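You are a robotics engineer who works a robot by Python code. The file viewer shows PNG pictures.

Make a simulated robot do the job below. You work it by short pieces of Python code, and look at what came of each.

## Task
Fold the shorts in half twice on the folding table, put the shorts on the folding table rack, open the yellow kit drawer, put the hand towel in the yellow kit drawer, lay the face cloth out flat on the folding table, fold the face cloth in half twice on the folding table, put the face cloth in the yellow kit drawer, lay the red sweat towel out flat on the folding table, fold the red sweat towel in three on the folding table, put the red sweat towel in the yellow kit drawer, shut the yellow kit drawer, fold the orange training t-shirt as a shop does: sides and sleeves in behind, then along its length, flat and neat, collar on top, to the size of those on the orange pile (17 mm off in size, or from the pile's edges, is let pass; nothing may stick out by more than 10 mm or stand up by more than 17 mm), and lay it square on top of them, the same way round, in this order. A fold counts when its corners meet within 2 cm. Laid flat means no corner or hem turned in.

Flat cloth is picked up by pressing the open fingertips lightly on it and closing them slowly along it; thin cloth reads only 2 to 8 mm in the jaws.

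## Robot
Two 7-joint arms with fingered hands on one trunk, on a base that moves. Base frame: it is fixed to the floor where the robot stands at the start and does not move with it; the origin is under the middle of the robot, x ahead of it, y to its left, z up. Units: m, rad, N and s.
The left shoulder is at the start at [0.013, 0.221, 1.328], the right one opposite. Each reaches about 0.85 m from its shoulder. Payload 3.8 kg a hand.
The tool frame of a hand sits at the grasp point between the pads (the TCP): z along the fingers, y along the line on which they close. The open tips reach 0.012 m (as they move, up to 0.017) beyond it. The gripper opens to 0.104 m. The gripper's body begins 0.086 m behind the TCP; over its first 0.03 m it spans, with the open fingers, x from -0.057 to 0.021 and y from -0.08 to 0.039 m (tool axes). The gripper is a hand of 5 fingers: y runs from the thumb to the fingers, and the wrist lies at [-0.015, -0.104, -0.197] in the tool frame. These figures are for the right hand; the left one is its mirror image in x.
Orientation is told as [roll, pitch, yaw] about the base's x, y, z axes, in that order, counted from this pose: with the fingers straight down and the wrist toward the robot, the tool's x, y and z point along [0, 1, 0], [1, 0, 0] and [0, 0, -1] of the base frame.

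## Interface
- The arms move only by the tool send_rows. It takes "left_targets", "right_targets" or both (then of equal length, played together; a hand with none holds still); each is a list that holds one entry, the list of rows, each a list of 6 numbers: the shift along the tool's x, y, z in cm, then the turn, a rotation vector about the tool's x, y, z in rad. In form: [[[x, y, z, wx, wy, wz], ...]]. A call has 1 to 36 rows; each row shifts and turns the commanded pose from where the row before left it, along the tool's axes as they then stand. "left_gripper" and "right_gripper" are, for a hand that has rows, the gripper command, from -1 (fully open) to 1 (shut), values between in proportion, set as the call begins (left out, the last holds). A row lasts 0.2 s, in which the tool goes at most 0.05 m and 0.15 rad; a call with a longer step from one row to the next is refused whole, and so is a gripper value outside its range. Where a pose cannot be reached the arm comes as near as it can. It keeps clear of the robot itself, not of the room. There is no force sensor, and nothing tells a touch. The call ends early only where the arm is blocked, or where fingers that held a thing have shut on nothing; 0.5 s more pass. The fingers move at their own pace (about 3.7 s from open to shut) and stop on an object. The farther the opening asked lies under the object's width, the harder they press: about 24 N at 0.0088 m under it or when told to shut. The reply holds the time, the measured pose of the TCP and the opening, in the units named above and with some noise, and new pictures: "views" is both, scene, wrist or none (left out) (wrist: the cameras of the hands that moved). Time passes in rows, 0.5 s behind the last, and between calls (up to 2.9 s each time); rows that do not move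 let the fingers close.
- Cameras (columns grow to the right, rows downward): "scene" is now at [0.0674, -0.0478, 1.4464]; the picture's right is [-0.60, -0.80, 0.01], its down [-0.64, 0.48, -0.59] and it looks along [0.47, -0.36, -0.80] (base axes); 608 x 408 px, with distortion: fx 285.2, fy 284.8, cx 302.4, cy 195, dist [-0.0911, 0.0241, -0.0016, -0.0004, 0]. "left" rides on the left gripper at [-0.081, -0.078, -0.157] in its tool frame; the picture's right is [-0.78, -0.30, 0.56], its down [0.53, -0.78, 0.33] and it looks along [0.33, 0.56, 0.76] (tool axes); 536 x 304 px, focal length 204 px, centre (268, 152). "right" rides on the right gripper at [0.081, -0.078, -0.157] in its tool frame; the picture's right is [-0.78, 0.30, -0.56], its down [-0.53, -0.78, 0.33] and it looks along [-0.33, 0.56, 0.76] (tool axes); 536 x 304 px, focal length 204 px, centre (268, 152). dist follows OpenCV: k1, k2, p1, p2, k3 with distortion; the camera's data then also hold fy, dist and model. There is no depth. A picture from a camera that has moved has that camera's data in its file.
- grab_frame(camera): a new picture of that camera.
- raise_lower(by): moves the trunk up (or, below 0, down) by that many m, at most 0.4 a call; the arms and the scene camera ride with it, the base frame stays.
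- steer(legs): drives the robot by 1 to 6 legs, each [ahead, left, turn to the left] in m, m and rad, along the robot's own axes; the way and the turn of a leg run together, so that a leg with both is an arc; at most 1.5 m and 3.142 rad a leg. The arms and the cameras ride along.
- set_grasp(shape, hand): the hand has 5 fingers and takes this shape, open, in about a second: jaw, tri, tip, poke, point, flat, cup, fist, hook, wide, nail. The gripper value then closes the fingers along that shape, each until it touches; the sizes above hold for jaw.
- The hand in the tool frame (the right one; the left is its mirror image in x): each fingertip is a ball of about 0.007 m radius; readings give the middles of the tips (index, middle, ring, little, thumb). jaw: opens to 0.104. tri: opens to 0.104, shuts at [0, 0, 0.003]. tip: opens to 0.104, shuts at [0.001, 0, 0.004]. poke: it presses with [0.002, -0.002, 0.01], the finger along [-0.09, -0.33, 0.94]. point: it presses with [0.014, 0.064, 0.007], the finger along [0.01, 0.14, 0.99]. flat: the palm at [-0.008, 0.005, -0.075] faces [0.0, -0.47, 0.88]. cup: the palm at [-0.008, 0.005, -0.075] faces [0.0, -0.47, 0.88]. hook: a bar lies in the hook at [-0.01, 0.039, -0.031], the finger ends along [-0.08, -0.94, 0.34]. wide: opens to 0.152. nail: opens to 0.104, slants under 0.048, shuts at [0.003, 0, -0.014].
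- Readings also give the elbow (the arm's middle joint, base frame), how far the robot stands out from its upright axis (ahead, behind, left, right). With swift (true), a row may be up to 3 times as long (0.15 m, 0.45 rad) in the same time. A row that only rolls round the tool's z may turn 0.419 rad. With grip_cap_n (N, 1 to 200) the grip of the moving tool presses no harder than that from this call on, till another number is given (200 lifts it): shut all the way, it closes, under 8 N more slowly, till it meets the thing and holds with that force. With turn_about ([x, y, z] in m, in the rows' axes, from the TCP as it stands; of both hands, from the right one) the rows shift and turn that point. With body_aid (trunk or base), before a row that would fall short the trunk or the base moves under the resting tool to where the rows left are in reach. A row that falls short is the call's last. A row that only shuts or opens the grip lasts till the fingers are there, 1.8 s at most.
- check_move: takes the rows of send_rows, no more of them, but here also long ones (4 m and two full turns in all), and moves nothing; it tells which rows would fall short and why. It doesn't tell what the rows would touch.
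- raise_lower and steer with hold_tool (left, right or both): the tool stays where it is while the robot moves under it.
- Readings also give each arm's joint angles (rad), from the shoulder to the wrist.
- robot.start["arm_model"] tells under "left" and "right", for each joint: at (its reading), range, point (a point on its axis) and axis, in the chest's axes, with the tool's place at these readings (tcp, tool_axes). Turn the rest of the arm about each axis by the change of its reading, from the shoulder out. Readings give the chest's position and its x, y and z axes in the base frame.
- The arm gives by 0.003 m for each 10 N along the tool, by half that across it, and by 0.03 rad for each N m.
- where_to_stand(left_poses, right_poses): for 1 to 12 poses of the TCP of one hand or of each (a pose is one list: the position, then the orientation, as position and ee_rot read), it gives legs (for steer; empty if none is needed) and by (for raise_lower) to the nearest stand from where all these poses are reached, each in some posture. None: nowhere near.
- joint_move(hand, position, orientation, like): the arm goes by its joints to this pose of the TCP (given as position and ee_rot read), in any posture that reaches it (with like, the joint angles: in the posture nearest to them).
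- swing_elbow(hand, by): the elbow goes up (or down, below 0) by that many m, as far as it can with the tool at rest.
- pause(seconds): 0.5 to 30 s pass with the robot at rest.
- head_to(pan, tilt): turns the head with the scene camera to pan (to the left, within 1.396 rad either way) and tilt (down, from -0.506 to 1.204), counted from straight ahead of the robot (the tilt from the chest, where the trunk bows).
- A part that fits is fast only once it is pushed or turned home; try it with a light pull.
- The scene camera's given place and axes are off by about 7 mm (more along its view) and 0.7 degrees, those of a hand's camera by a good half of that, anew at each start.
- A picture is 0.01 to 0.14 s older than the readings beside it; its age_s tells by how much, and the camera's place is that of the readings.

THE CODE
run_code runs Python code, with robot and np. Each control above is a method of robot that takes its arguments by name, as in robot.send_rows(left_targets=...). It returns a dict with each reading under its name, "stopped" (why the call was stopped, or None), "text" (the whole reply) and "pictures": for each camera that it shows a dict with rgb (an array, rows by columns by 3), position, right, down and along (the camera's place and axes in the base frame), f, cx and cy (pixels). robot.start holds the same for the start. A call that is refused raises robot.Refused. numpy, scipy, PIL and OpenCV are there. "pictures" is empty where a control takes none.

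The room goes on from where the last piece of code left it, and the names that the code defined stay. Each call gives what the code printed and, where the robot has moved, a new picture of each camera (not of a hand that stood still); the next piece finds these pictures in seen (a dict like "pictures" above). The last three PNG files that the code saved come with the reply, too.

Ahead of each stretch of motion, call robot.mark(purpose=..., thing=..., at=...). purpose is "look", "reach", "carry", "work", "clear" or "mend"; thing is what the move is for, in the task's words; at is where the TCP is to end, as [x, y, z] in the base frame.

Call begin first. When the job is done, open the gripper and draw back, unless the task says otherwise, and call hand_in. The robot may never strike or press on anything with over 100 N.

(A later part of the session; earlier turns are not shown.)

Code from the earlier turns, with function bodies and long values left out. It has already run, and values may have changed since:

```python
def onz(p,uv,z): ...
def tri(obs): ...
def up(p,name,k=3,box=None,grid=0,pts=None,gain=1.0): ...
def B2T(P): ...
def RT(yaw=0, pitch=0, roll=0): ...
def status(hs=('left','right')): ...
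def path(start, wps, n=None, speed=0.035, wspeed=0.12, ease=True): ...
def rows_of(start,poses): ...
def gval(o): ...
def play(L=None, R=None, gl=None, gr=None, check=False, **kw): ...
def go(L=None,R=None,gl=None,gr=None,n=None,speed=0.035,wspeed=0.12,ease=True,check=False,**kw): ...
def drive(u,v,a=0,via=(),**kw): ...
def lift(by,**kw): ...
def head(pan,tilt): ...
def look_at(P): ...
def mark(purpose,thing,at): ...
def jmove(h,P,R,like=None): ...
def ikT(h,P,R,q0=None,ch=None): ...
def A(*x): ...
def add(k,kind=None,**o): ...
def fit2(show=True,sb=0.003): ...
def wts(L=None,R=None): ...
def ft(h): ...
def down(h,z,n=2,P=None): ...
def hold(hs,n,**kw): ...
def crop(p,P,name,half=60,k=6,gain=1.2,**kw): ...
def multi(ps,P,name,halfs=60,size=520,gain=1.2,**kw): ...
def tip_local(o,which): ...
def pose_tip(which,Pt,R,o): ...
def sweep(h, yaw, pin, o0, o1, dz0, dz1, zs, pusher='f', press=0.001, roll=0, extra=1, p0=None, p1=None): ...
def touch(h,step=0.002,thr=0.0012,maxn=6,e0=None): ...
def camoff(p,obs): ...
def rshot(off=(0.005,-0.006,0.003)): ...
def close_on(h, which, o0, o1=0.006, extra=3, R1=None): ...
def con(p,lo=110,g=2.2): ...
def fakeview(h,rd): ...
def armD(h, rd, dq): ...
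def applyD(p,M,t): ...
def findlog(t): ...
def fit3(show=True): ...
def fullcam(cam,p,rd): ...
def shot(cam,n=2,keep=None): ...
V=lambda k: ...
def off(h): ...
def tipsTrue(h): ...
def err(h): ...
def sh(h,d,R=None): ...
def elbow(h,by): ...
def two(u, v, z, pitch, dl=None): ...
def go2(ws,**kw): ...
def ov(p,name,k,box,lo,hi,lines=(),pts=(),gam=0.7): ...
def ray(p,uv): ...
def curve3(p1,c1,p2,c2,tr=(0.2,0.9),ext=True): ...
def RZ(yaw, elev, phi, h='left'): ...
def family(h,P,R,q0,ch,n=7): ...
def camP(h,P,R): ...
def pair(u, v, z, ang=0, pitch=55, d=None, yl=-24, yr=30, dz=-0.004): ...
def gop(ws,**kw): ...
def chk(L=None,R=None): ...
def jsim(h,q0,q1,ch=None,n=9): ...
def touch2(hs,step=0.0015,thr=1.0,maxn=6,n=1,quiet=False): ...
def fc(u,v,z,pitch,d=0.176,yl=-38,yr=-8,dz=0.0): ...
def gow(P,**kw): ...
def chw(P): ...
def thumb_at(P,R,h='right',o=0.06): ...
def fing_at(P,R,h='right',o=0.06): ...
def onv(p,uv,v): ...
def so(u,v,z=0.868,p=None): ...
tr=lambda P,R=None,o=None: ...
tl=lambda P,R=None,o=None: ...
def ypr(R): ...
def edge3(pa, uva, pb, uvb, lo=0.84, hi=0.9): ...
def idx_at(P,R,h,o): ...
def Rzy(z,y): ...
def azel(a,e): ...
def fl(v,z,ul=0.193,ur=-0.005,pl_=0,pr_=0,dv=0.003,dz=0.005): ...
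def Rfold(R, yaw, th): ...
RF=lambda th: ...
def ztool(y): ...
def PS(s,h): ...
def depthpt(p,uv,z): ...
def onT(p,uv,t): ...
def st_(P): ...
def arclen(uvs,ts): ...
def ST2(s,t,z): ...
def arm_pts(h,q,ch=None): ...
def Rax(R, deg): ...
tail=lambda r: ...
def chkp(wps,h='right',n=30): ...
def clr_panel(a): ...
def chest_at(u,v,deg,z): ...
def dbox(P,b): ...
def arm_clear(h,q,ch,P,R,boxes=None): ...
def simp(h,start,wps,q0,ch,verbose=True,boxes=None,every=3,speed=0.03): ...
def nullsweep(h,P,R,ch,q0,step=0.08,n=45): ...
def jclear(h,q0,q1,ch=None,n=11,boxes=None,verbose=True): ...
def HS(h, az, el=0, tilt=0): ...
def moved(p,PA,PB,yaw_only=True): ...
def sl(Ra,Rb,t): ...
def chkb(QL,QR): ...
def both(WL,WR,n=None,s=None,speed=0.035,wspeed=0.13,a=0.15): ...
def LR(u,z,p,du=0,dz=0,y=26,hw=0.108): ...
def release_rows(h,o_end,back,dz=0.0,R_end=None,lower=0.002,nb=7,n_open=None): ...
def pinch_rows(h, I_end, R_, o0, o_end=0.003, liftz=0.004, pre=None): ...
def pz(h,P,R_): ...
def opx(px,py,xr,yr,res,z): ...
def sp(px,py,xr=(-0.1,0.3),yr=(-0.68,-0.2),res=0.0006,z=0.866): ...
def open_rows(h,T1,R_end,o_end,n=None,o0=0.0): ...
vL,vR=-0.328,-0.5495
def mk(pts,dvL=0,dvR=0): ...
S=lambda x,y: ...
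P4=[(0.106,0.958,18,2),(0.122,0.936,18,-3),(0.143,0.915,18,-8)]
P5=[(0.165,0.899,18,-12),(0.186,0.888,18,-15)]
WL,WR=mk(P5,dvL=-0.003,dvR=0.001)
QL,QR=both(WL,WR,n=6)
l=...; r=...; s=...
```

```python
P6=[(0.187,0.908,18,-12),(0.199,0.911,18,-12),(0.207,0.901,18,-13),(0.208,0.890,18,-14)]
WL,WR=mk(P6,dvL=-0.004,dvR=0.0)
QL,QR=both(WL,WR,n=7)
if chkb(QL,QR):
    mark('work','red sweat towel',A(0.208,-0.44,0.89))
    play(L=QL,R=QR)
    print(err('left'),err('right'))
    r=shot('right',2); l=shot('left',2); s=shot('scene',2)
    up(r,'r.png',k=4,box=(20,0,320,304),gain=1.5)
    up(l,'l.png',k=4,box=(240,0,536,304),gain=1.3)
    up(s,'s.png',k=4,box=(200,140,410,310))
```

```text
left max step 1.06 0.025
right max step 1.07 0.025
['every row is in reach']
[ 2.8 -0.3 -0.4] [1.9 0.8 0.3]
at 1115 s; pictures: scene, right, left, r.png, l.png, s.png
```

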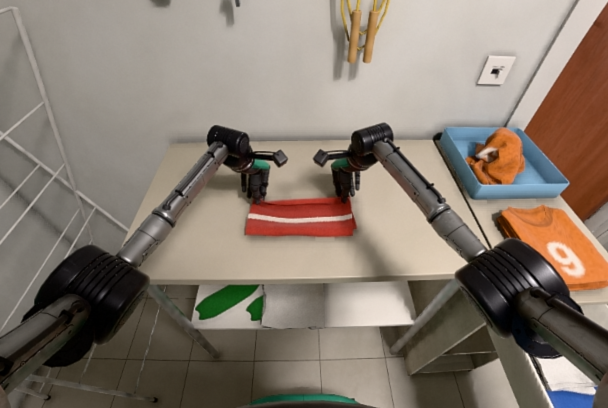

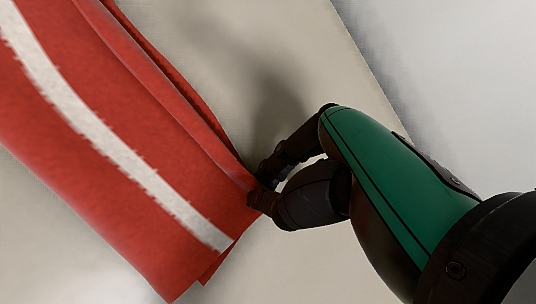

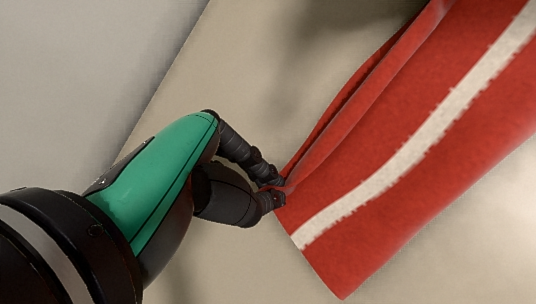

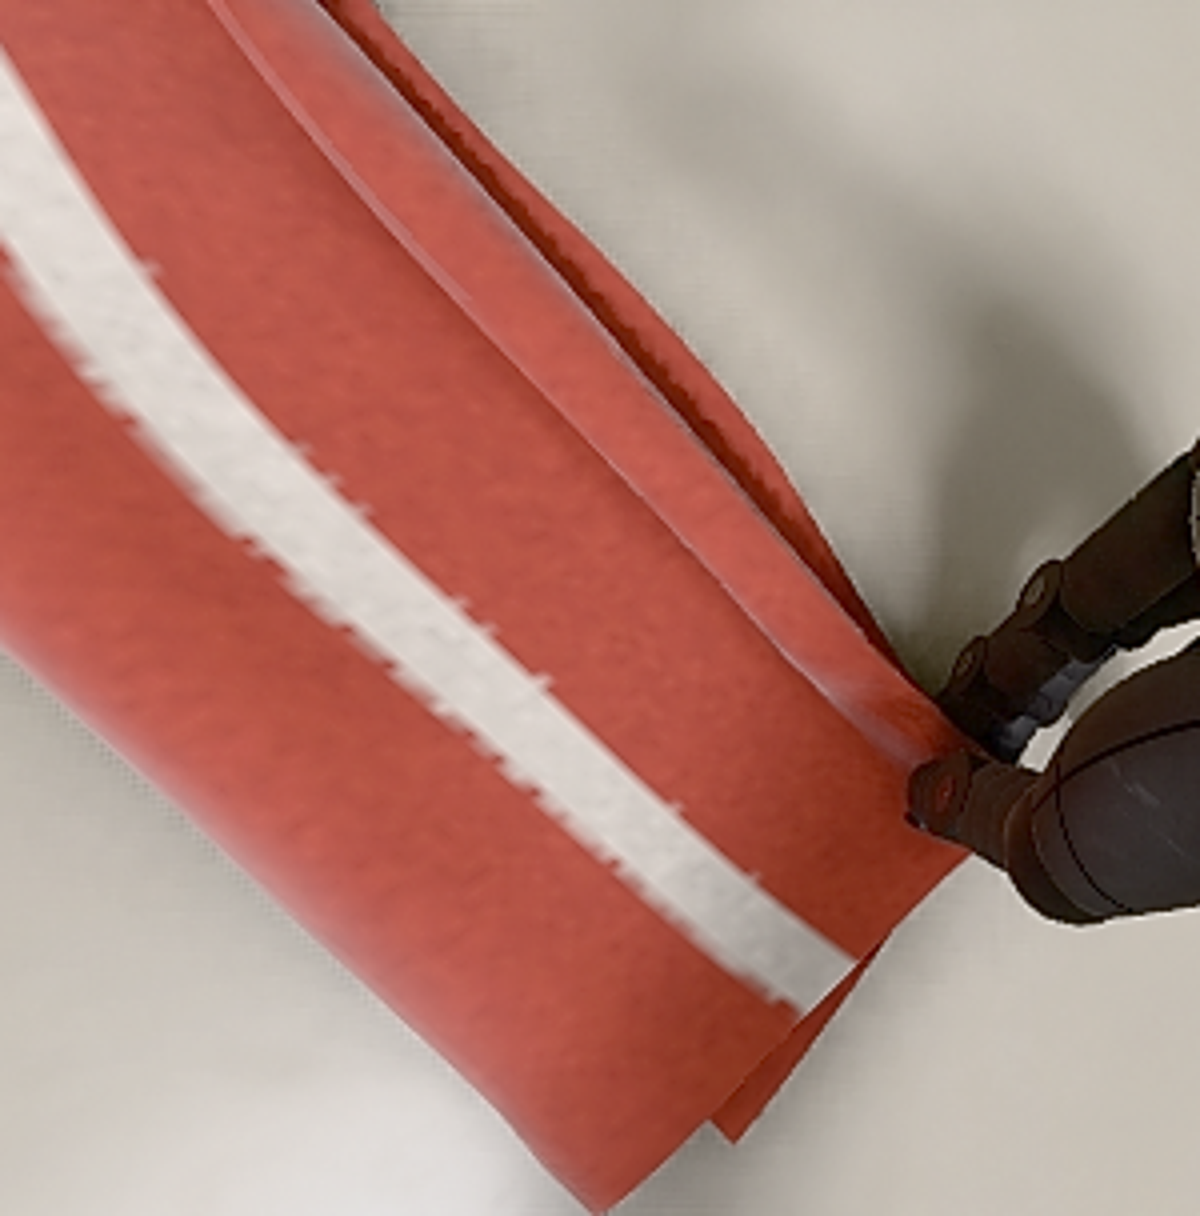

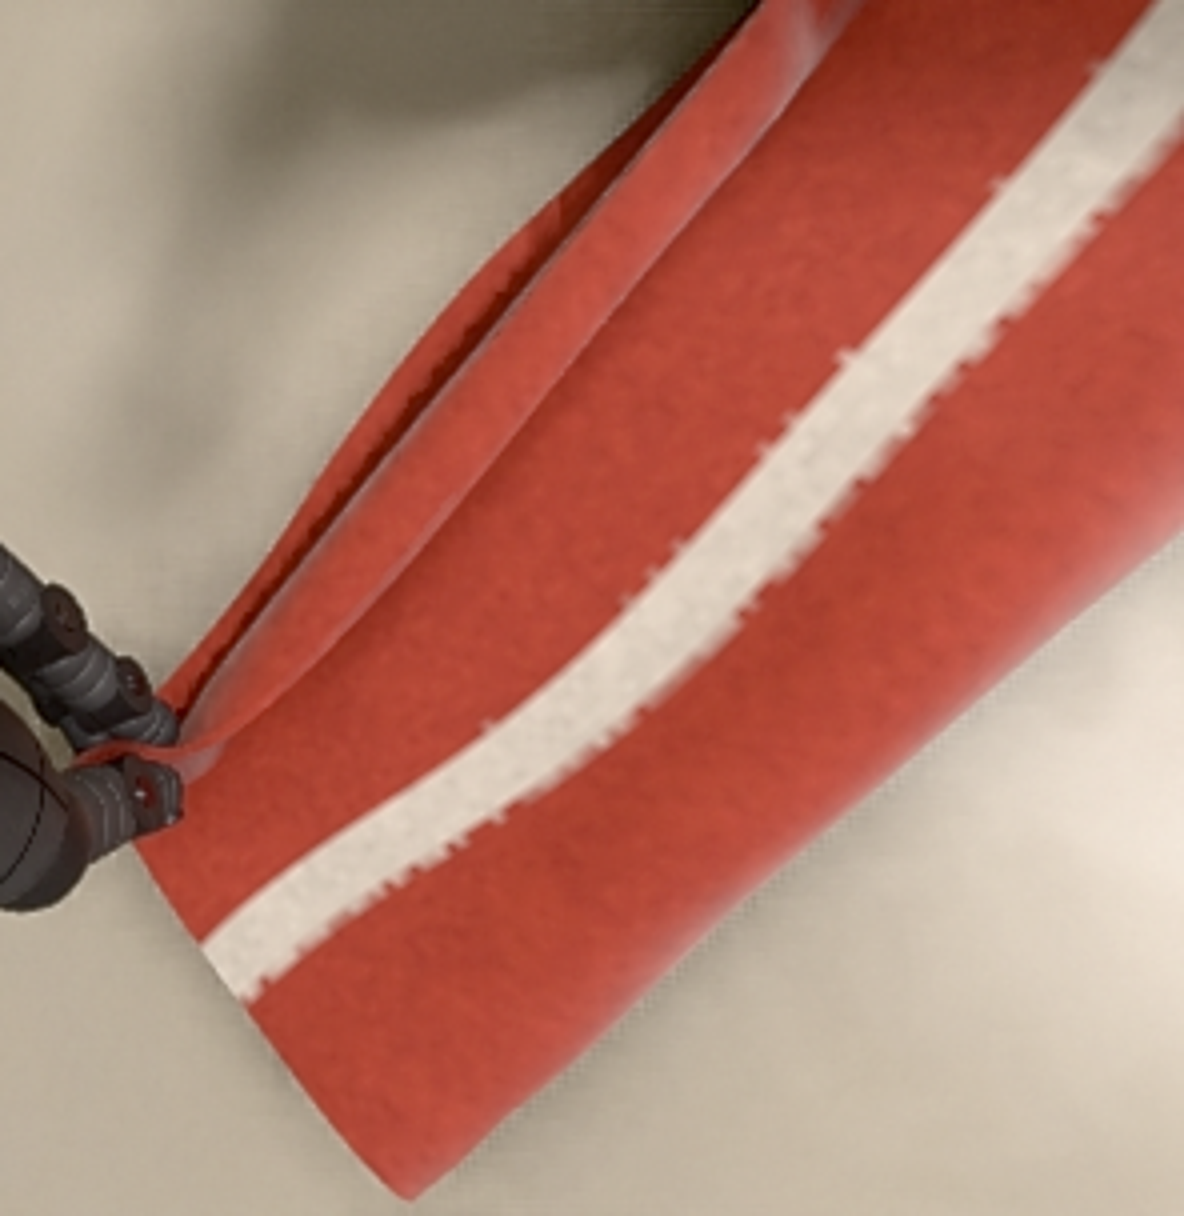

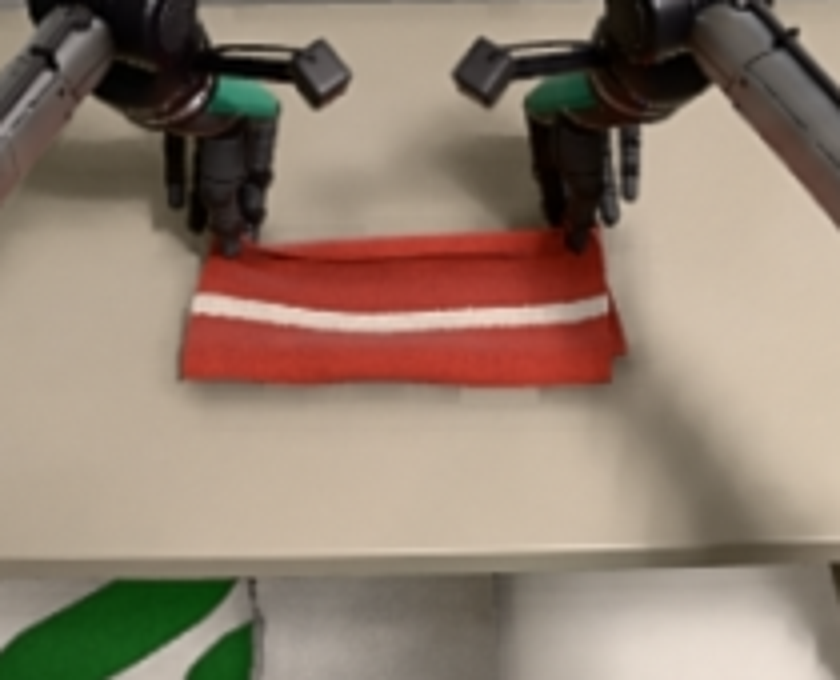

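```python
print('innerR',tri([(r,(20+735/4,1145/4)),(s,S(626,354))]),'foldR',tri([(r,(20+598/4,1216/4)),(s,S(611,382))]))
print('foldL',tri([(l,(240+410/4,1200/4)),(s,S(183,379))]))
print('stripeR',tri([(r,(20+830/4,988/4)),(s,S(607,305))]))
print('stripeL',tri([(l,(240+223/4,972/4)),(s,S(193,302))]))
print('far hem mid',onz(r,(20+765/4,440/4),0.868),onz(l,(240+470/4,280/4),0.868))
print(onz(r,(20+905/4,670/4),0.864), onz(l,(240+162/4,690/4),0.864))
print('loop top',tri([(r,(20+560/4,290/4)),(s,S(455,235))]))
```

```text
innerR (array([ 0.124 , -0.5774,  0.8697]), [array([-0.3, -0.2]), array([ 0.1, -0.1])]) foldR (array([ 0.1019, -0.5646,  0.8718]), [array([-0.1, -0. ]), array([ 0., -0.])])
foldL (array([ 0.1074, -0.3081,  0.8746]), [array([ 0.6, -0.4]), array([-0.2, -0.1])])
stripeR (array([ 0.1568, -0.5684,  0.8763]), [array([0.5, 0.3]), array([-0.2,  0.1])])
stripeL (array([ 0.1619, -0.31  ,  0.8794]), [array([-0.6,  0.3]), array([0.2, 0.1])])
far hem mid [ 0.228  -0.4685  0.868 ] [ 0.2265 -0.4649  0.868 ]
[ 0.2195 -0.5323  0.864 ] [ 0.2214 -0.3423  0.864 ]
loop top (array([ 0.1785, -0.4606,  0.9384]), [array([ 0.7, 34.4]), array([-5.1, -4.9])])
at 1115 s; pictures: none, as the robot has not moved
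```

```python
P7=[(0.204,0.900,18,-13),(0.195,0.899,18,-12),(0.192,0.889,18,-12)]
WL,WR=mk(P7,dvL=-0.001,dvR=0.003)
WR=[(p+A(0.001,0,0),RT(y,pp)) for (p,R_),y,pp in zip(WR,(16,13,12),(-13,-12,-12))]
QL,QR=both(WL,WR,n=5)
if chkb(QL,QR):
    mark('work','red sweat towel',A(0.192,-0.44,0.889))
    play(L=QL,R=QR)
    print(err('left'),err('right'))
    r=shot('right',2); l=shot('left',2); s=shot('scene',2)
    up(r,'r.png',k=4,box=(20,0,320,304),gain=1.5)
    up(l,'l.png',k=4,box=(240,0,536,304),gain=1.3)
    up(s,'s.png',k=4,box=(200,140,410,310))
```

```text
left max step 0.71 0.012
right max step 0.69 0.032
['every row is in reach']
[2.2 0.1 2. ] [2.  0.6 0.3]
at 1116 s; pictures: scene, right, left, r.png, l.png, s.png
```

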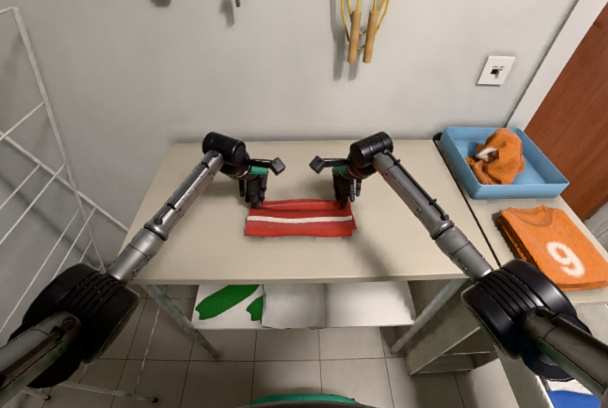

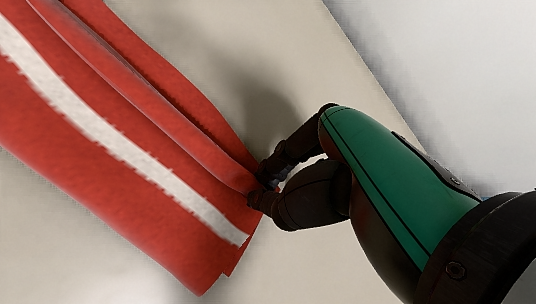

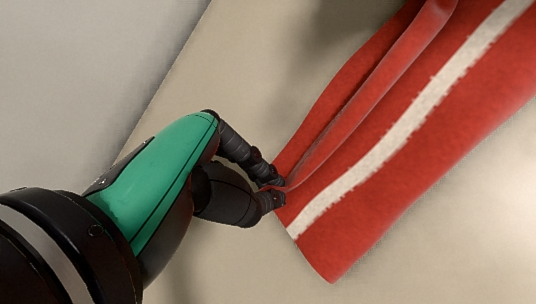

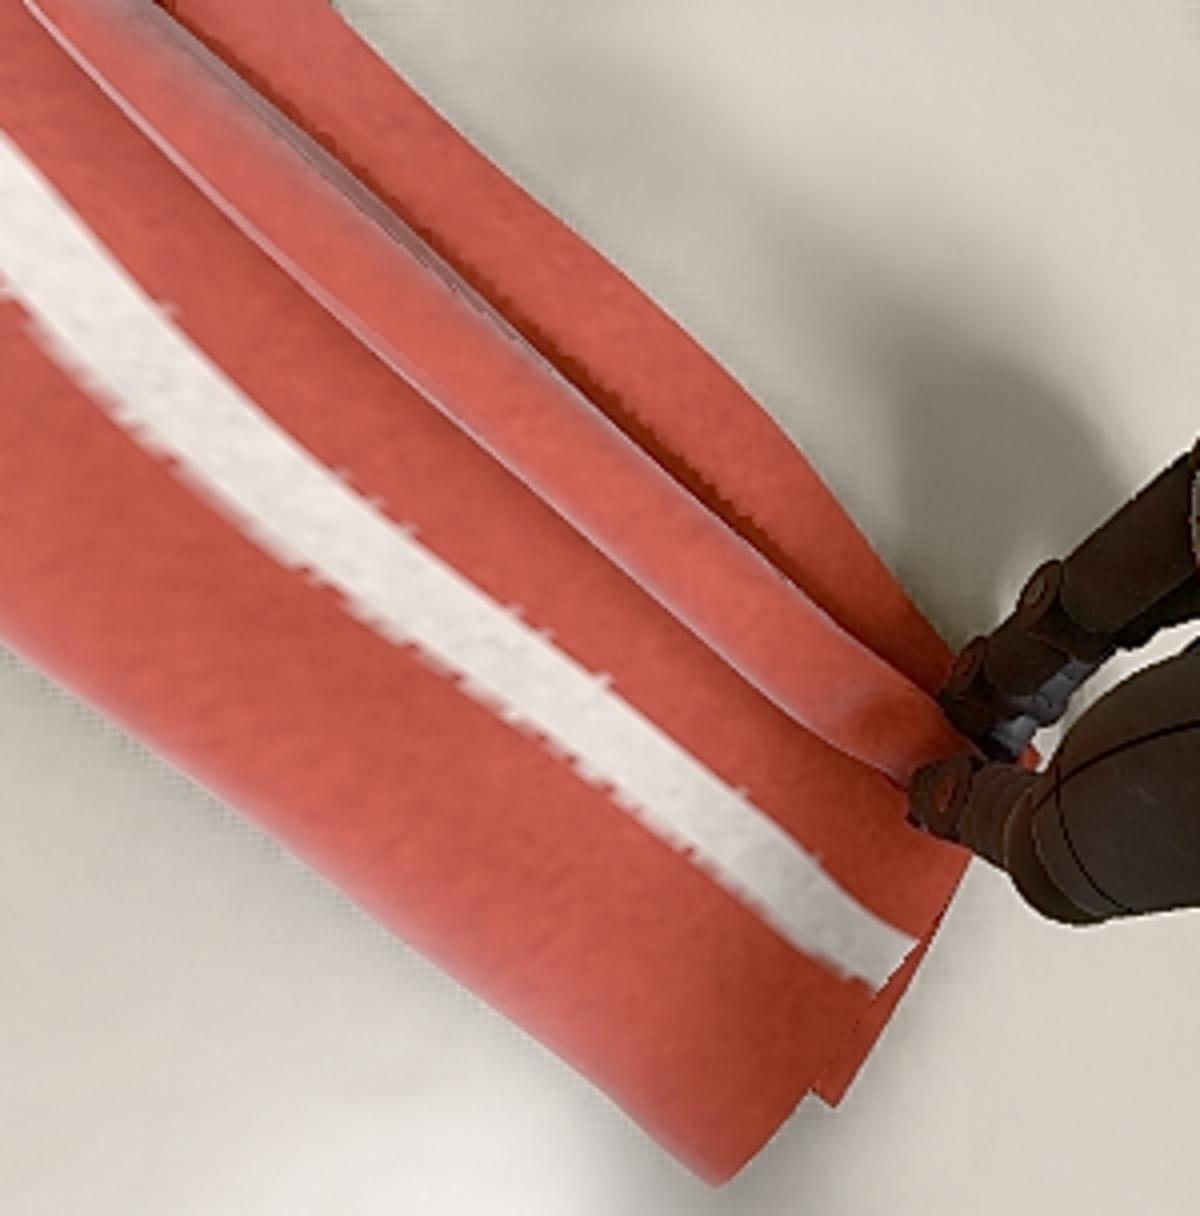

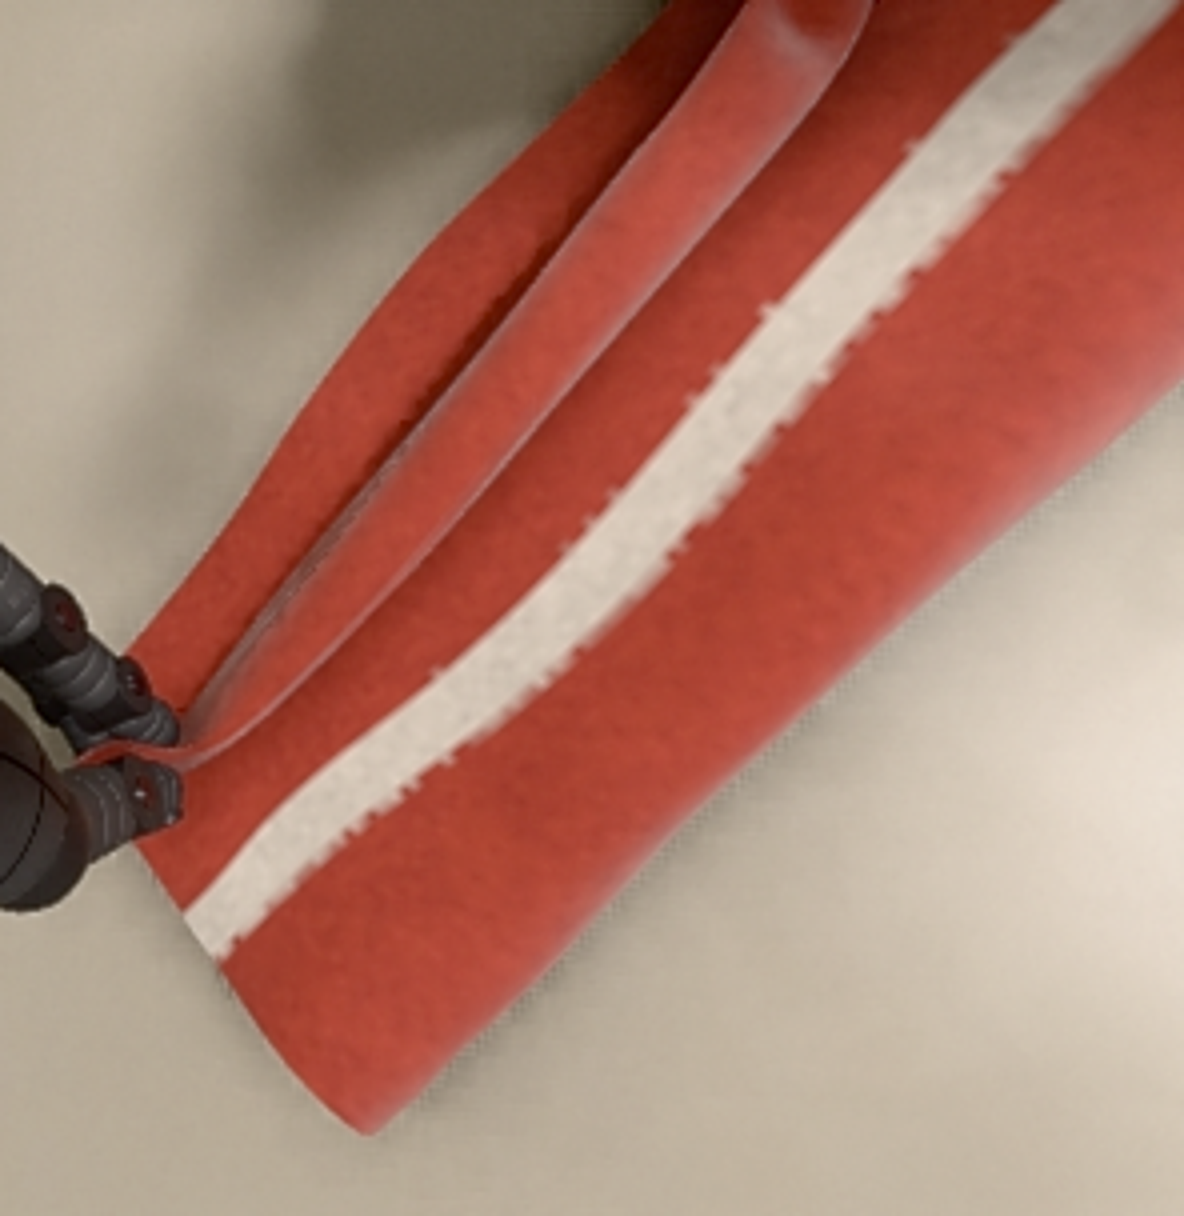

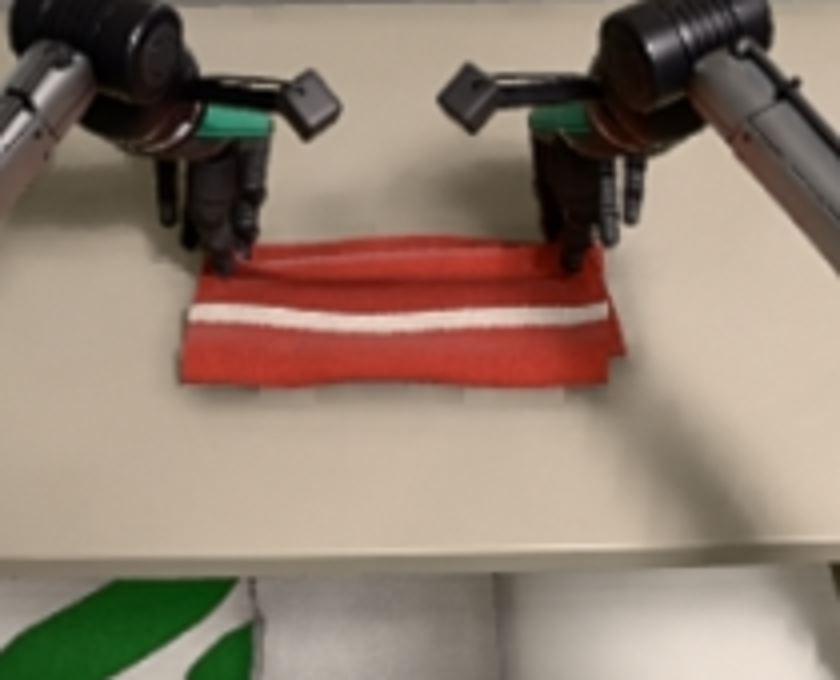

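```python
def mk2(pts):
    return ([pz('left',(u,vL+dl,z),RT(-y,p)) for u,z,y,p,dl,dr in pts],[pz('right',(u,vR+dr,z),RT(y,p)) for u,z,y,p,dl,dr in pts])
P8=[(0.175,0.925,17,-7,0.001,0.004),(0.143,0.962,18,0,0.003,0.007),(0.117,0.977,18,4,0.004,0.009),(0.106,0.974,18,4,0.004,0.009),
    (0.110,0.957,18,1,0.004,0.009),(0.126,0.936,18,-3,0.003,0.008),(0.147,0.918,18,-8,0.001,0.005)]
WL,WR=mk2(P8)
QL,QR=both(WL,WR,n=16)
if chkb(QL,QR):
    mark('mend','red sweat towel',A(0.147,-0.436,0.918))
    play(L=QL,R=QR)
    print(err('left'),err('right'))
    r=shot('right',2); l=shot('left',2); s=shot('scene',2)
    up(r,'r.png',k=4,box=(20,0,320,304),gain=1.5)
    up(l,'l.png',k=4,box=(240,0,536,304),gain=1.3)
    up(s,'s.png',k=4,box=(200,140,410,310))
```

```text
left max step 1.53 0.045
right max step 1.53 0.045
['every row is in reach']
[ 2.1  0.5 -1.1] [ 1.1  0.9 -0.2]
at 1119 s; pictures: scene, right, left, r.png, l.png, s.png
```

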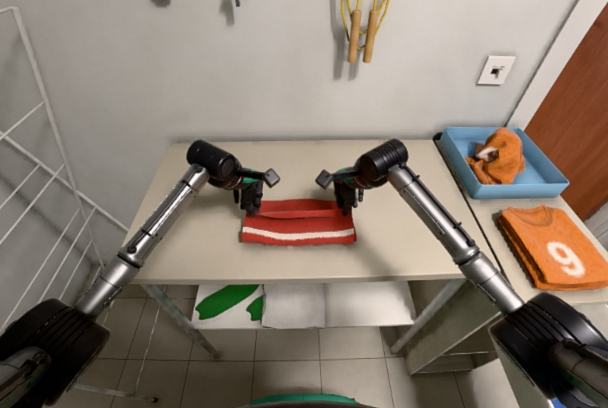

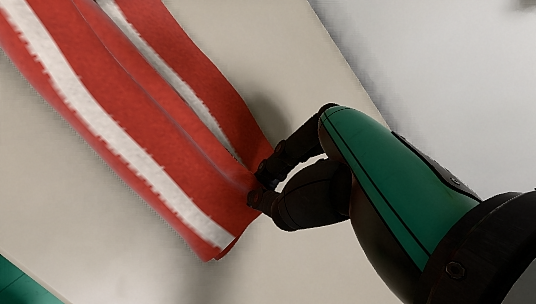

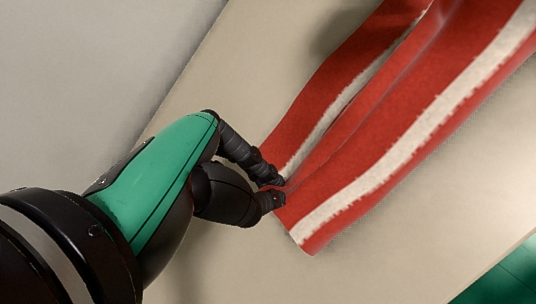

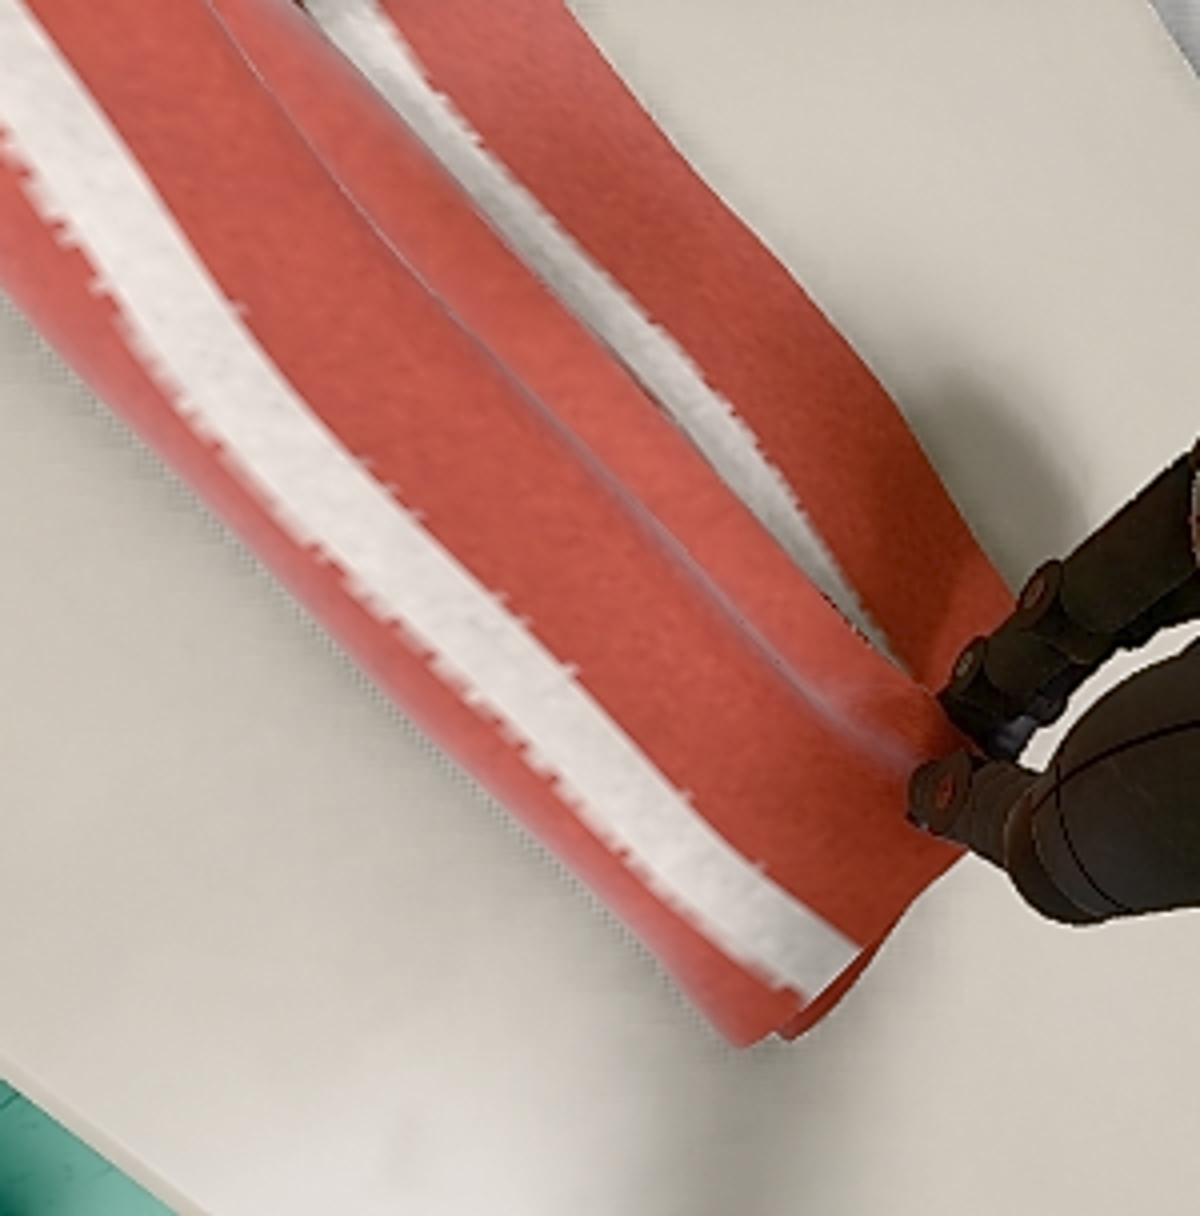

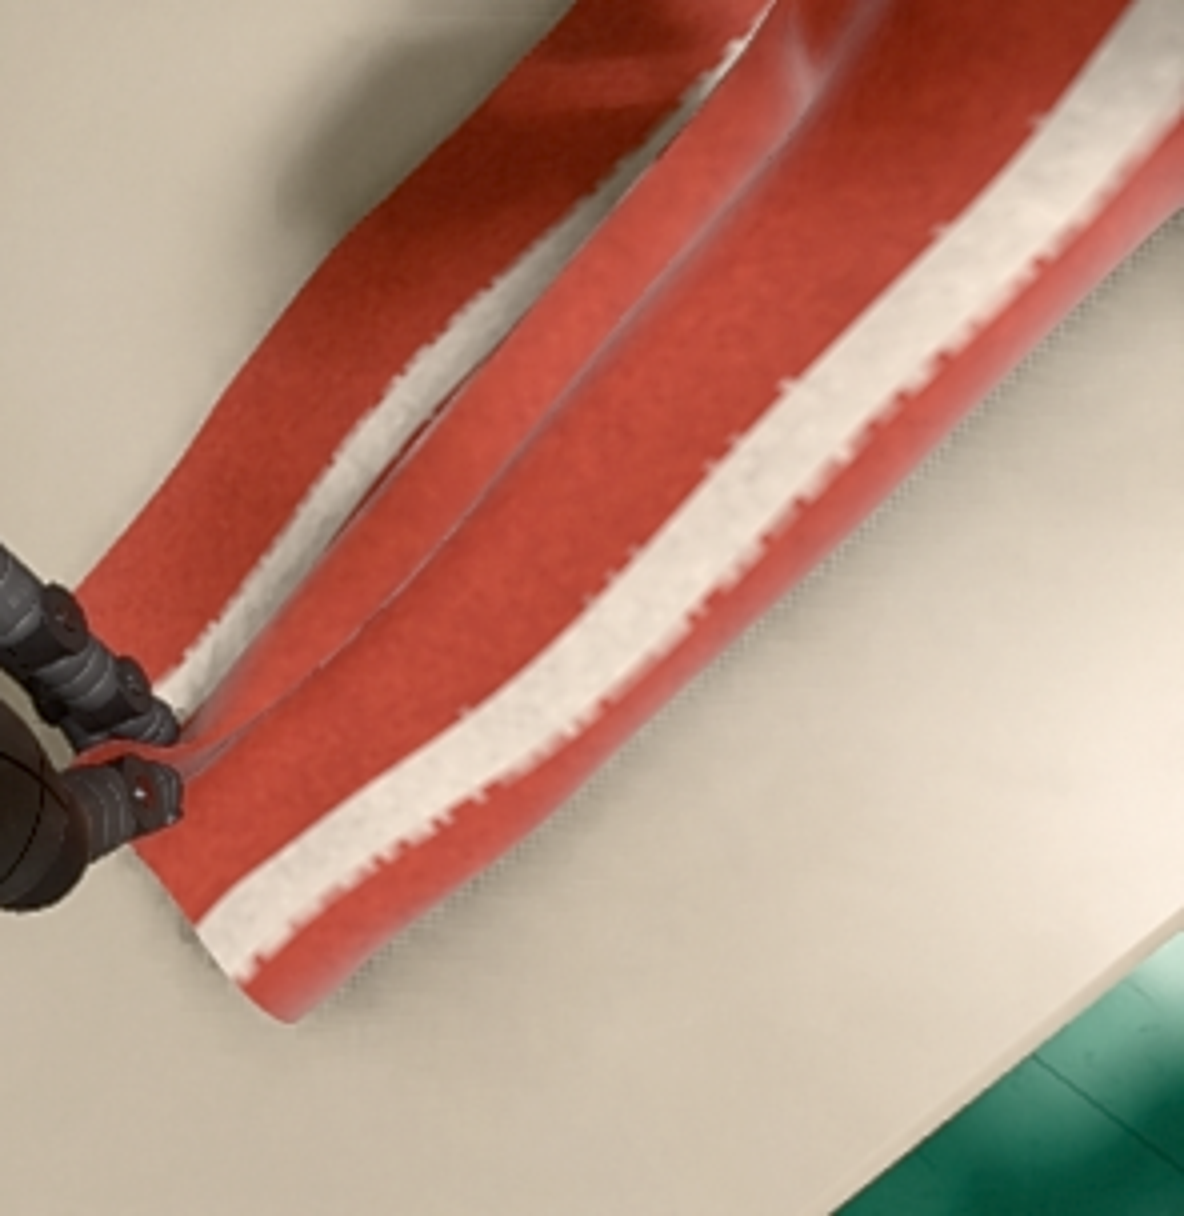

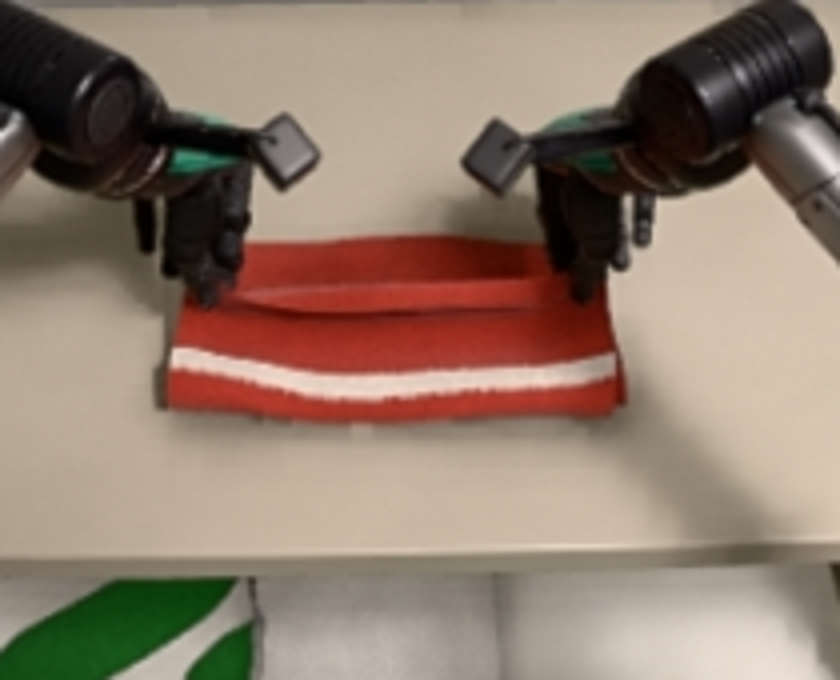

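```python
P9=[(0.17,0.909,18,-12,0.0,0.004),(0.188,0.902,18,-15,-0.001,0.003),(0.196,0.889,18,-18,-0.002,0.002)]
WL,WR=mk2(P9)
QL,QR=both(WL,WR,n=7)
if chkb(QL,QR):
    mark('work','red sweat towel',A(0.196,-0.438,0.889))
    play(L=QL,R=QR)
    print(err('left'),err('right'))
    r=shot('right',2); l=shot('left',2); s=shot('scene',2)
    up(r,'r.png',k=4,box=(20,0,320,304),gain=1.5)
    up(l,'l.png',k=4,box=(240,0,536,304),gain=1.3)
    up(s,'s.png',k=4,box=(200,140,410,310))
```

```text
left max step 1.05 0.034
right max step 1.05 0.034
['every row is in reach']
[ 2.5 -0.7 -0.3] [ 1.8  1.1 -0.7]
at 1121 s; pictures: scene, right, left, r.png, l.png, s.png
```

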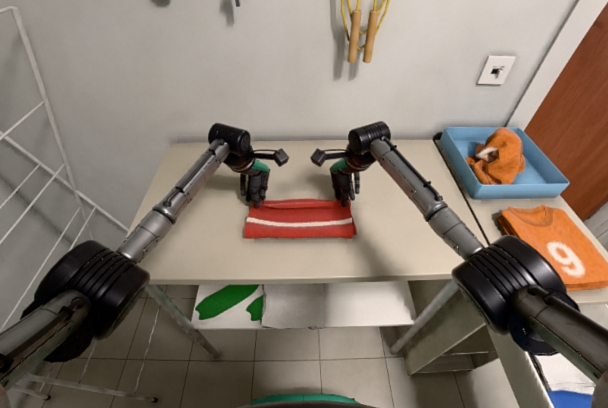

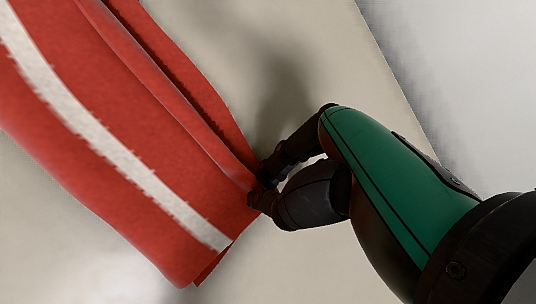

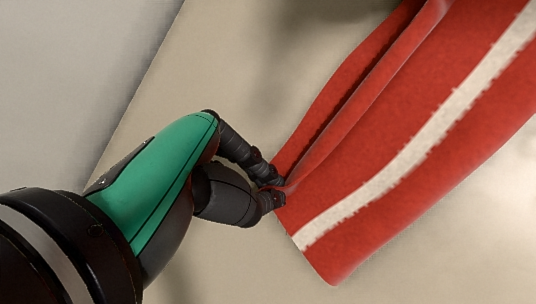

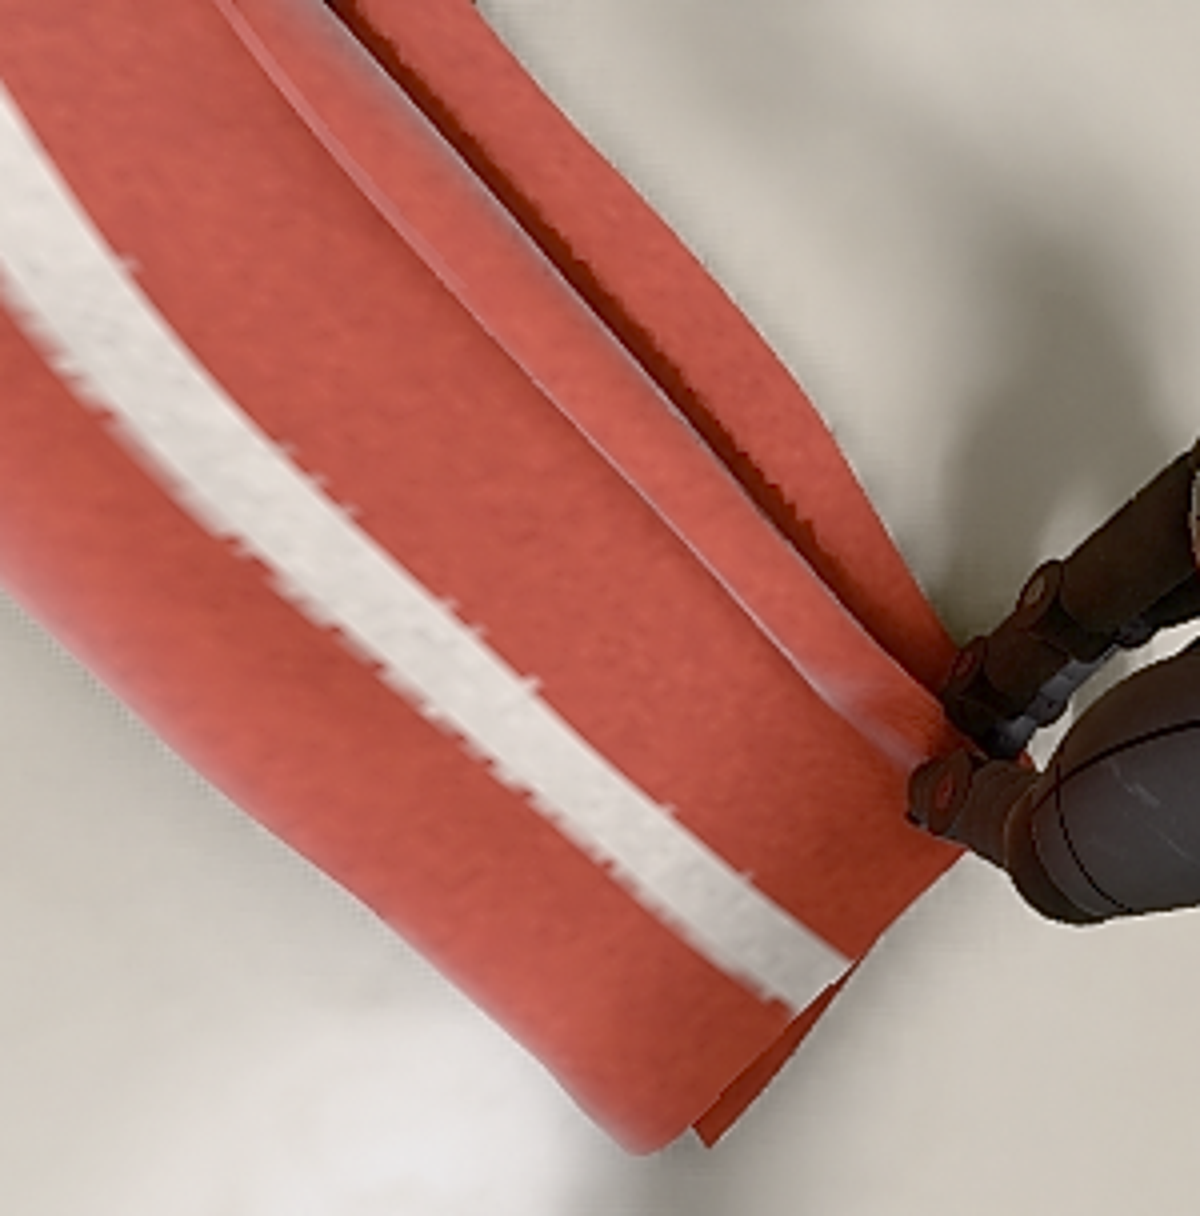

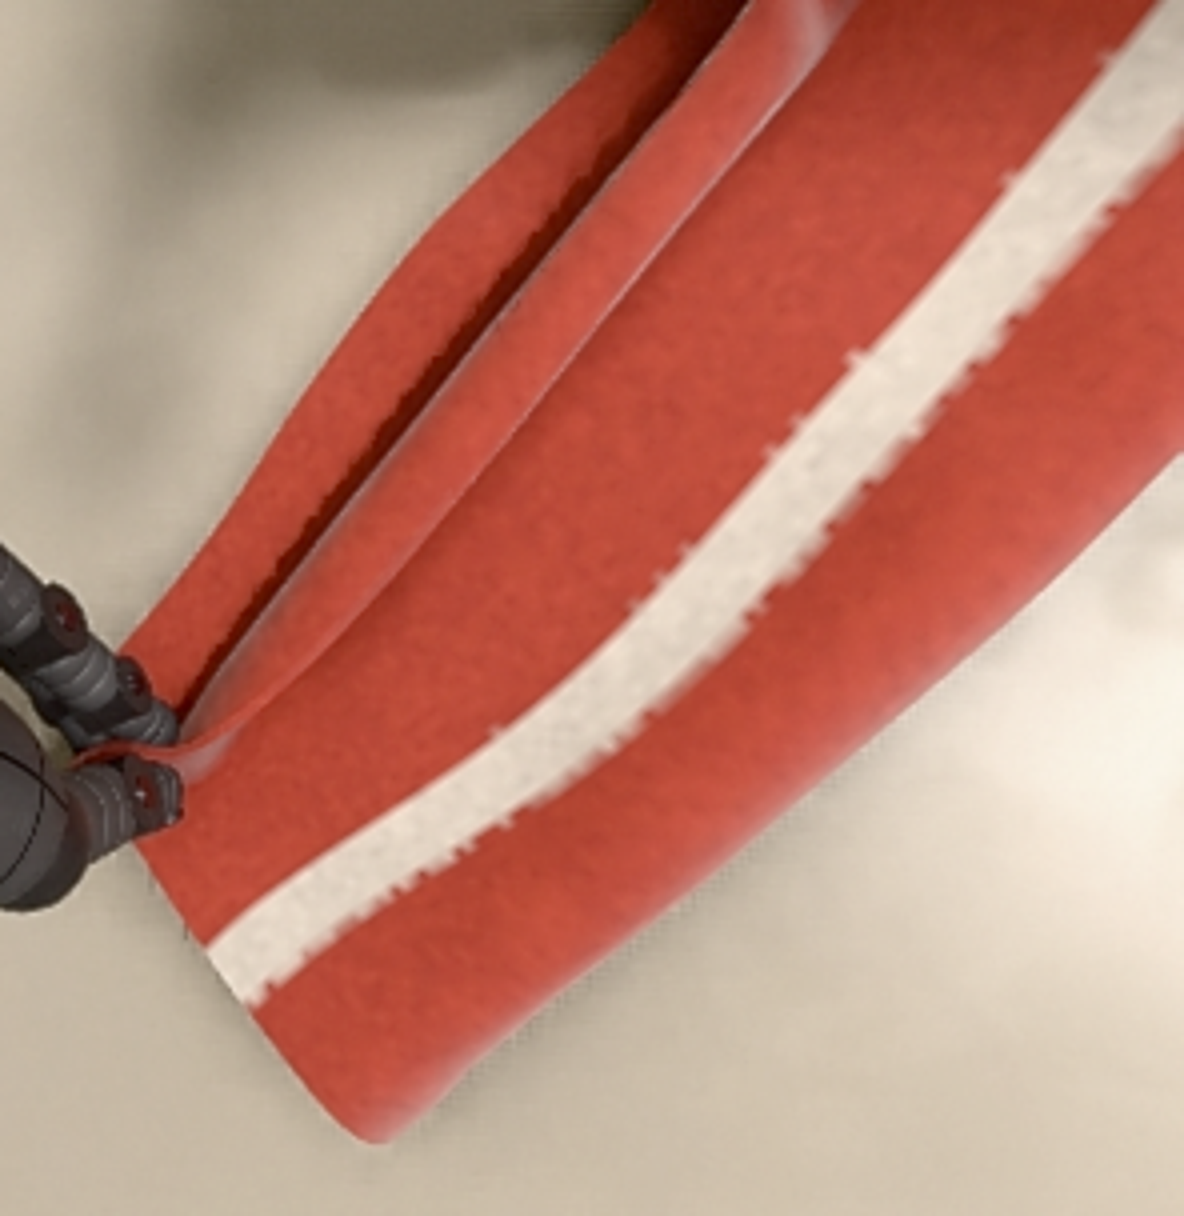

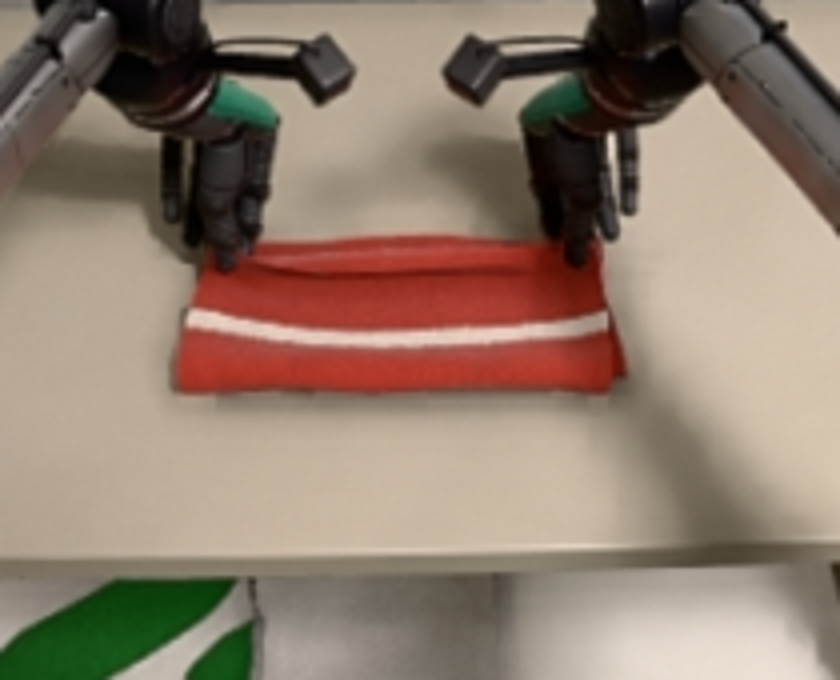

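```python
print('innerR',tri([(r,(20+710/4,1150/4)),(s,S(627,376))]),'foldR',tri([(r,(20+640/4,1155/4)),(s,S(608,391))]))
print('foldL',tri([(l,(240+378/4,1143/4)),(s,S(179,391))]))
print('stripeR',tri([(r,(20+823/4,988/4)),(s,S(607,321))]))
print('stripeL',tri([(l,(240+228/4,977/4)),(s,S(186,317))]))
print(onz(r,(20+950/4,640/4),0.864), onz(l,(240+122/4,645/4),0.864), onz(r,(20+1030/4,758/4),0.864))
```

```text
innerR (array([ 0.1065, -0.5749,  0.8707]), [array([0.2, 0.1]), array([-0.1,  0. ])]) foldR (array([ 0.0975, -0.5635,  0.8692]), [array([-1.2, -0.8]), array([ 0.4, -0.2])])
foldL (array([ 0.1024, -0.3045,  0.8699]), [array([ 1.8, -1.1]), array([-0.7, -0.3])])
stripeR (array([ 0.143 , -0.5663,  0.8775]), [array([0.6, 0.4]), array([-0.2,  0.1])])
stripeL (array([ 0.1477, -0.3076,  0.882 ]), [array([-0.6,  0.4]), array([0.2, 0.1])])
[ 0.219  -0.5327  0.864 ] [ 0.2236 -0.3416  0.864 ] [ 0.2159 -0.5709  0.864 ]
at 1121 s; pictures: none, as the robot has not moved
```

```python
mark('clear','red sweat towel',A(0.215,-0.438,0.895))
QL=open_rows('left',(0.004,0,0.0),RT(-18,4),0.045); QR=open_rows('right',(0.003,0,0.0),RT(18,4),0.045)
play(L=QL,R=QR,gl=gval(0.045),gr=gval(0.045))
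status(['left','right'])
print(tipsTrue('left')[[0,1,4]],tipsTrue('right')[[0,1,4]])
r=shot('right',2); l=shot('left',2); s=shot('scene',2)
up(r,'r.png',k=4,box=(20,0,320,304),gain=1.5)
up(l,'l.png',k=4,box=(240,0,536,304),gain=1.3)
up(s,'s.png',k=4,box=(200,140,410,310))
```

```text
t 1123.7 base [-0.3822 -0.4363 -0.0095] chest [-0.4043 -0.4375  1.303 ] trunk [-0.373, 0.083] out [0.67, 0.39, 0.36, 0.36]
  left [ 0.2216 -0.3387  0.8946] err [ 2.4808  0.7066 -1.1852] mm [ 0.001  0.002 -0.001] open 0.0448 q [0.59, 0.264, -0.567, 1.3, 0.391, -0.974, 0.166] elb [-0.1875 -0.1561  1.075 ]
  right [ 0.2156 -0.5382  0.8889] err [ 1.5908  0.2016 -0.5805] mm [ 0.004  0.004 -0.003] open 0.0452 q [0.576, 0.258, -0.569, 1.304, 0.386, -0.965, 0.166] elb [-0.1941 -0.7195  1.0721]
[[ 0.2478 -0.3526  0.8913]
 [ 0.2534 -0.3367  0.8922]
 [ 0.1919 -0.3281  0.8876]] [[ 0.2453 -0.5236  0.8901]
 [ 0.2508 -0.5398  0.8907]
 [ 0.1885 -0.5472  0.8872]]
at 1124 s; pictures: scene, right, left, r.png, l.png, s.png
```

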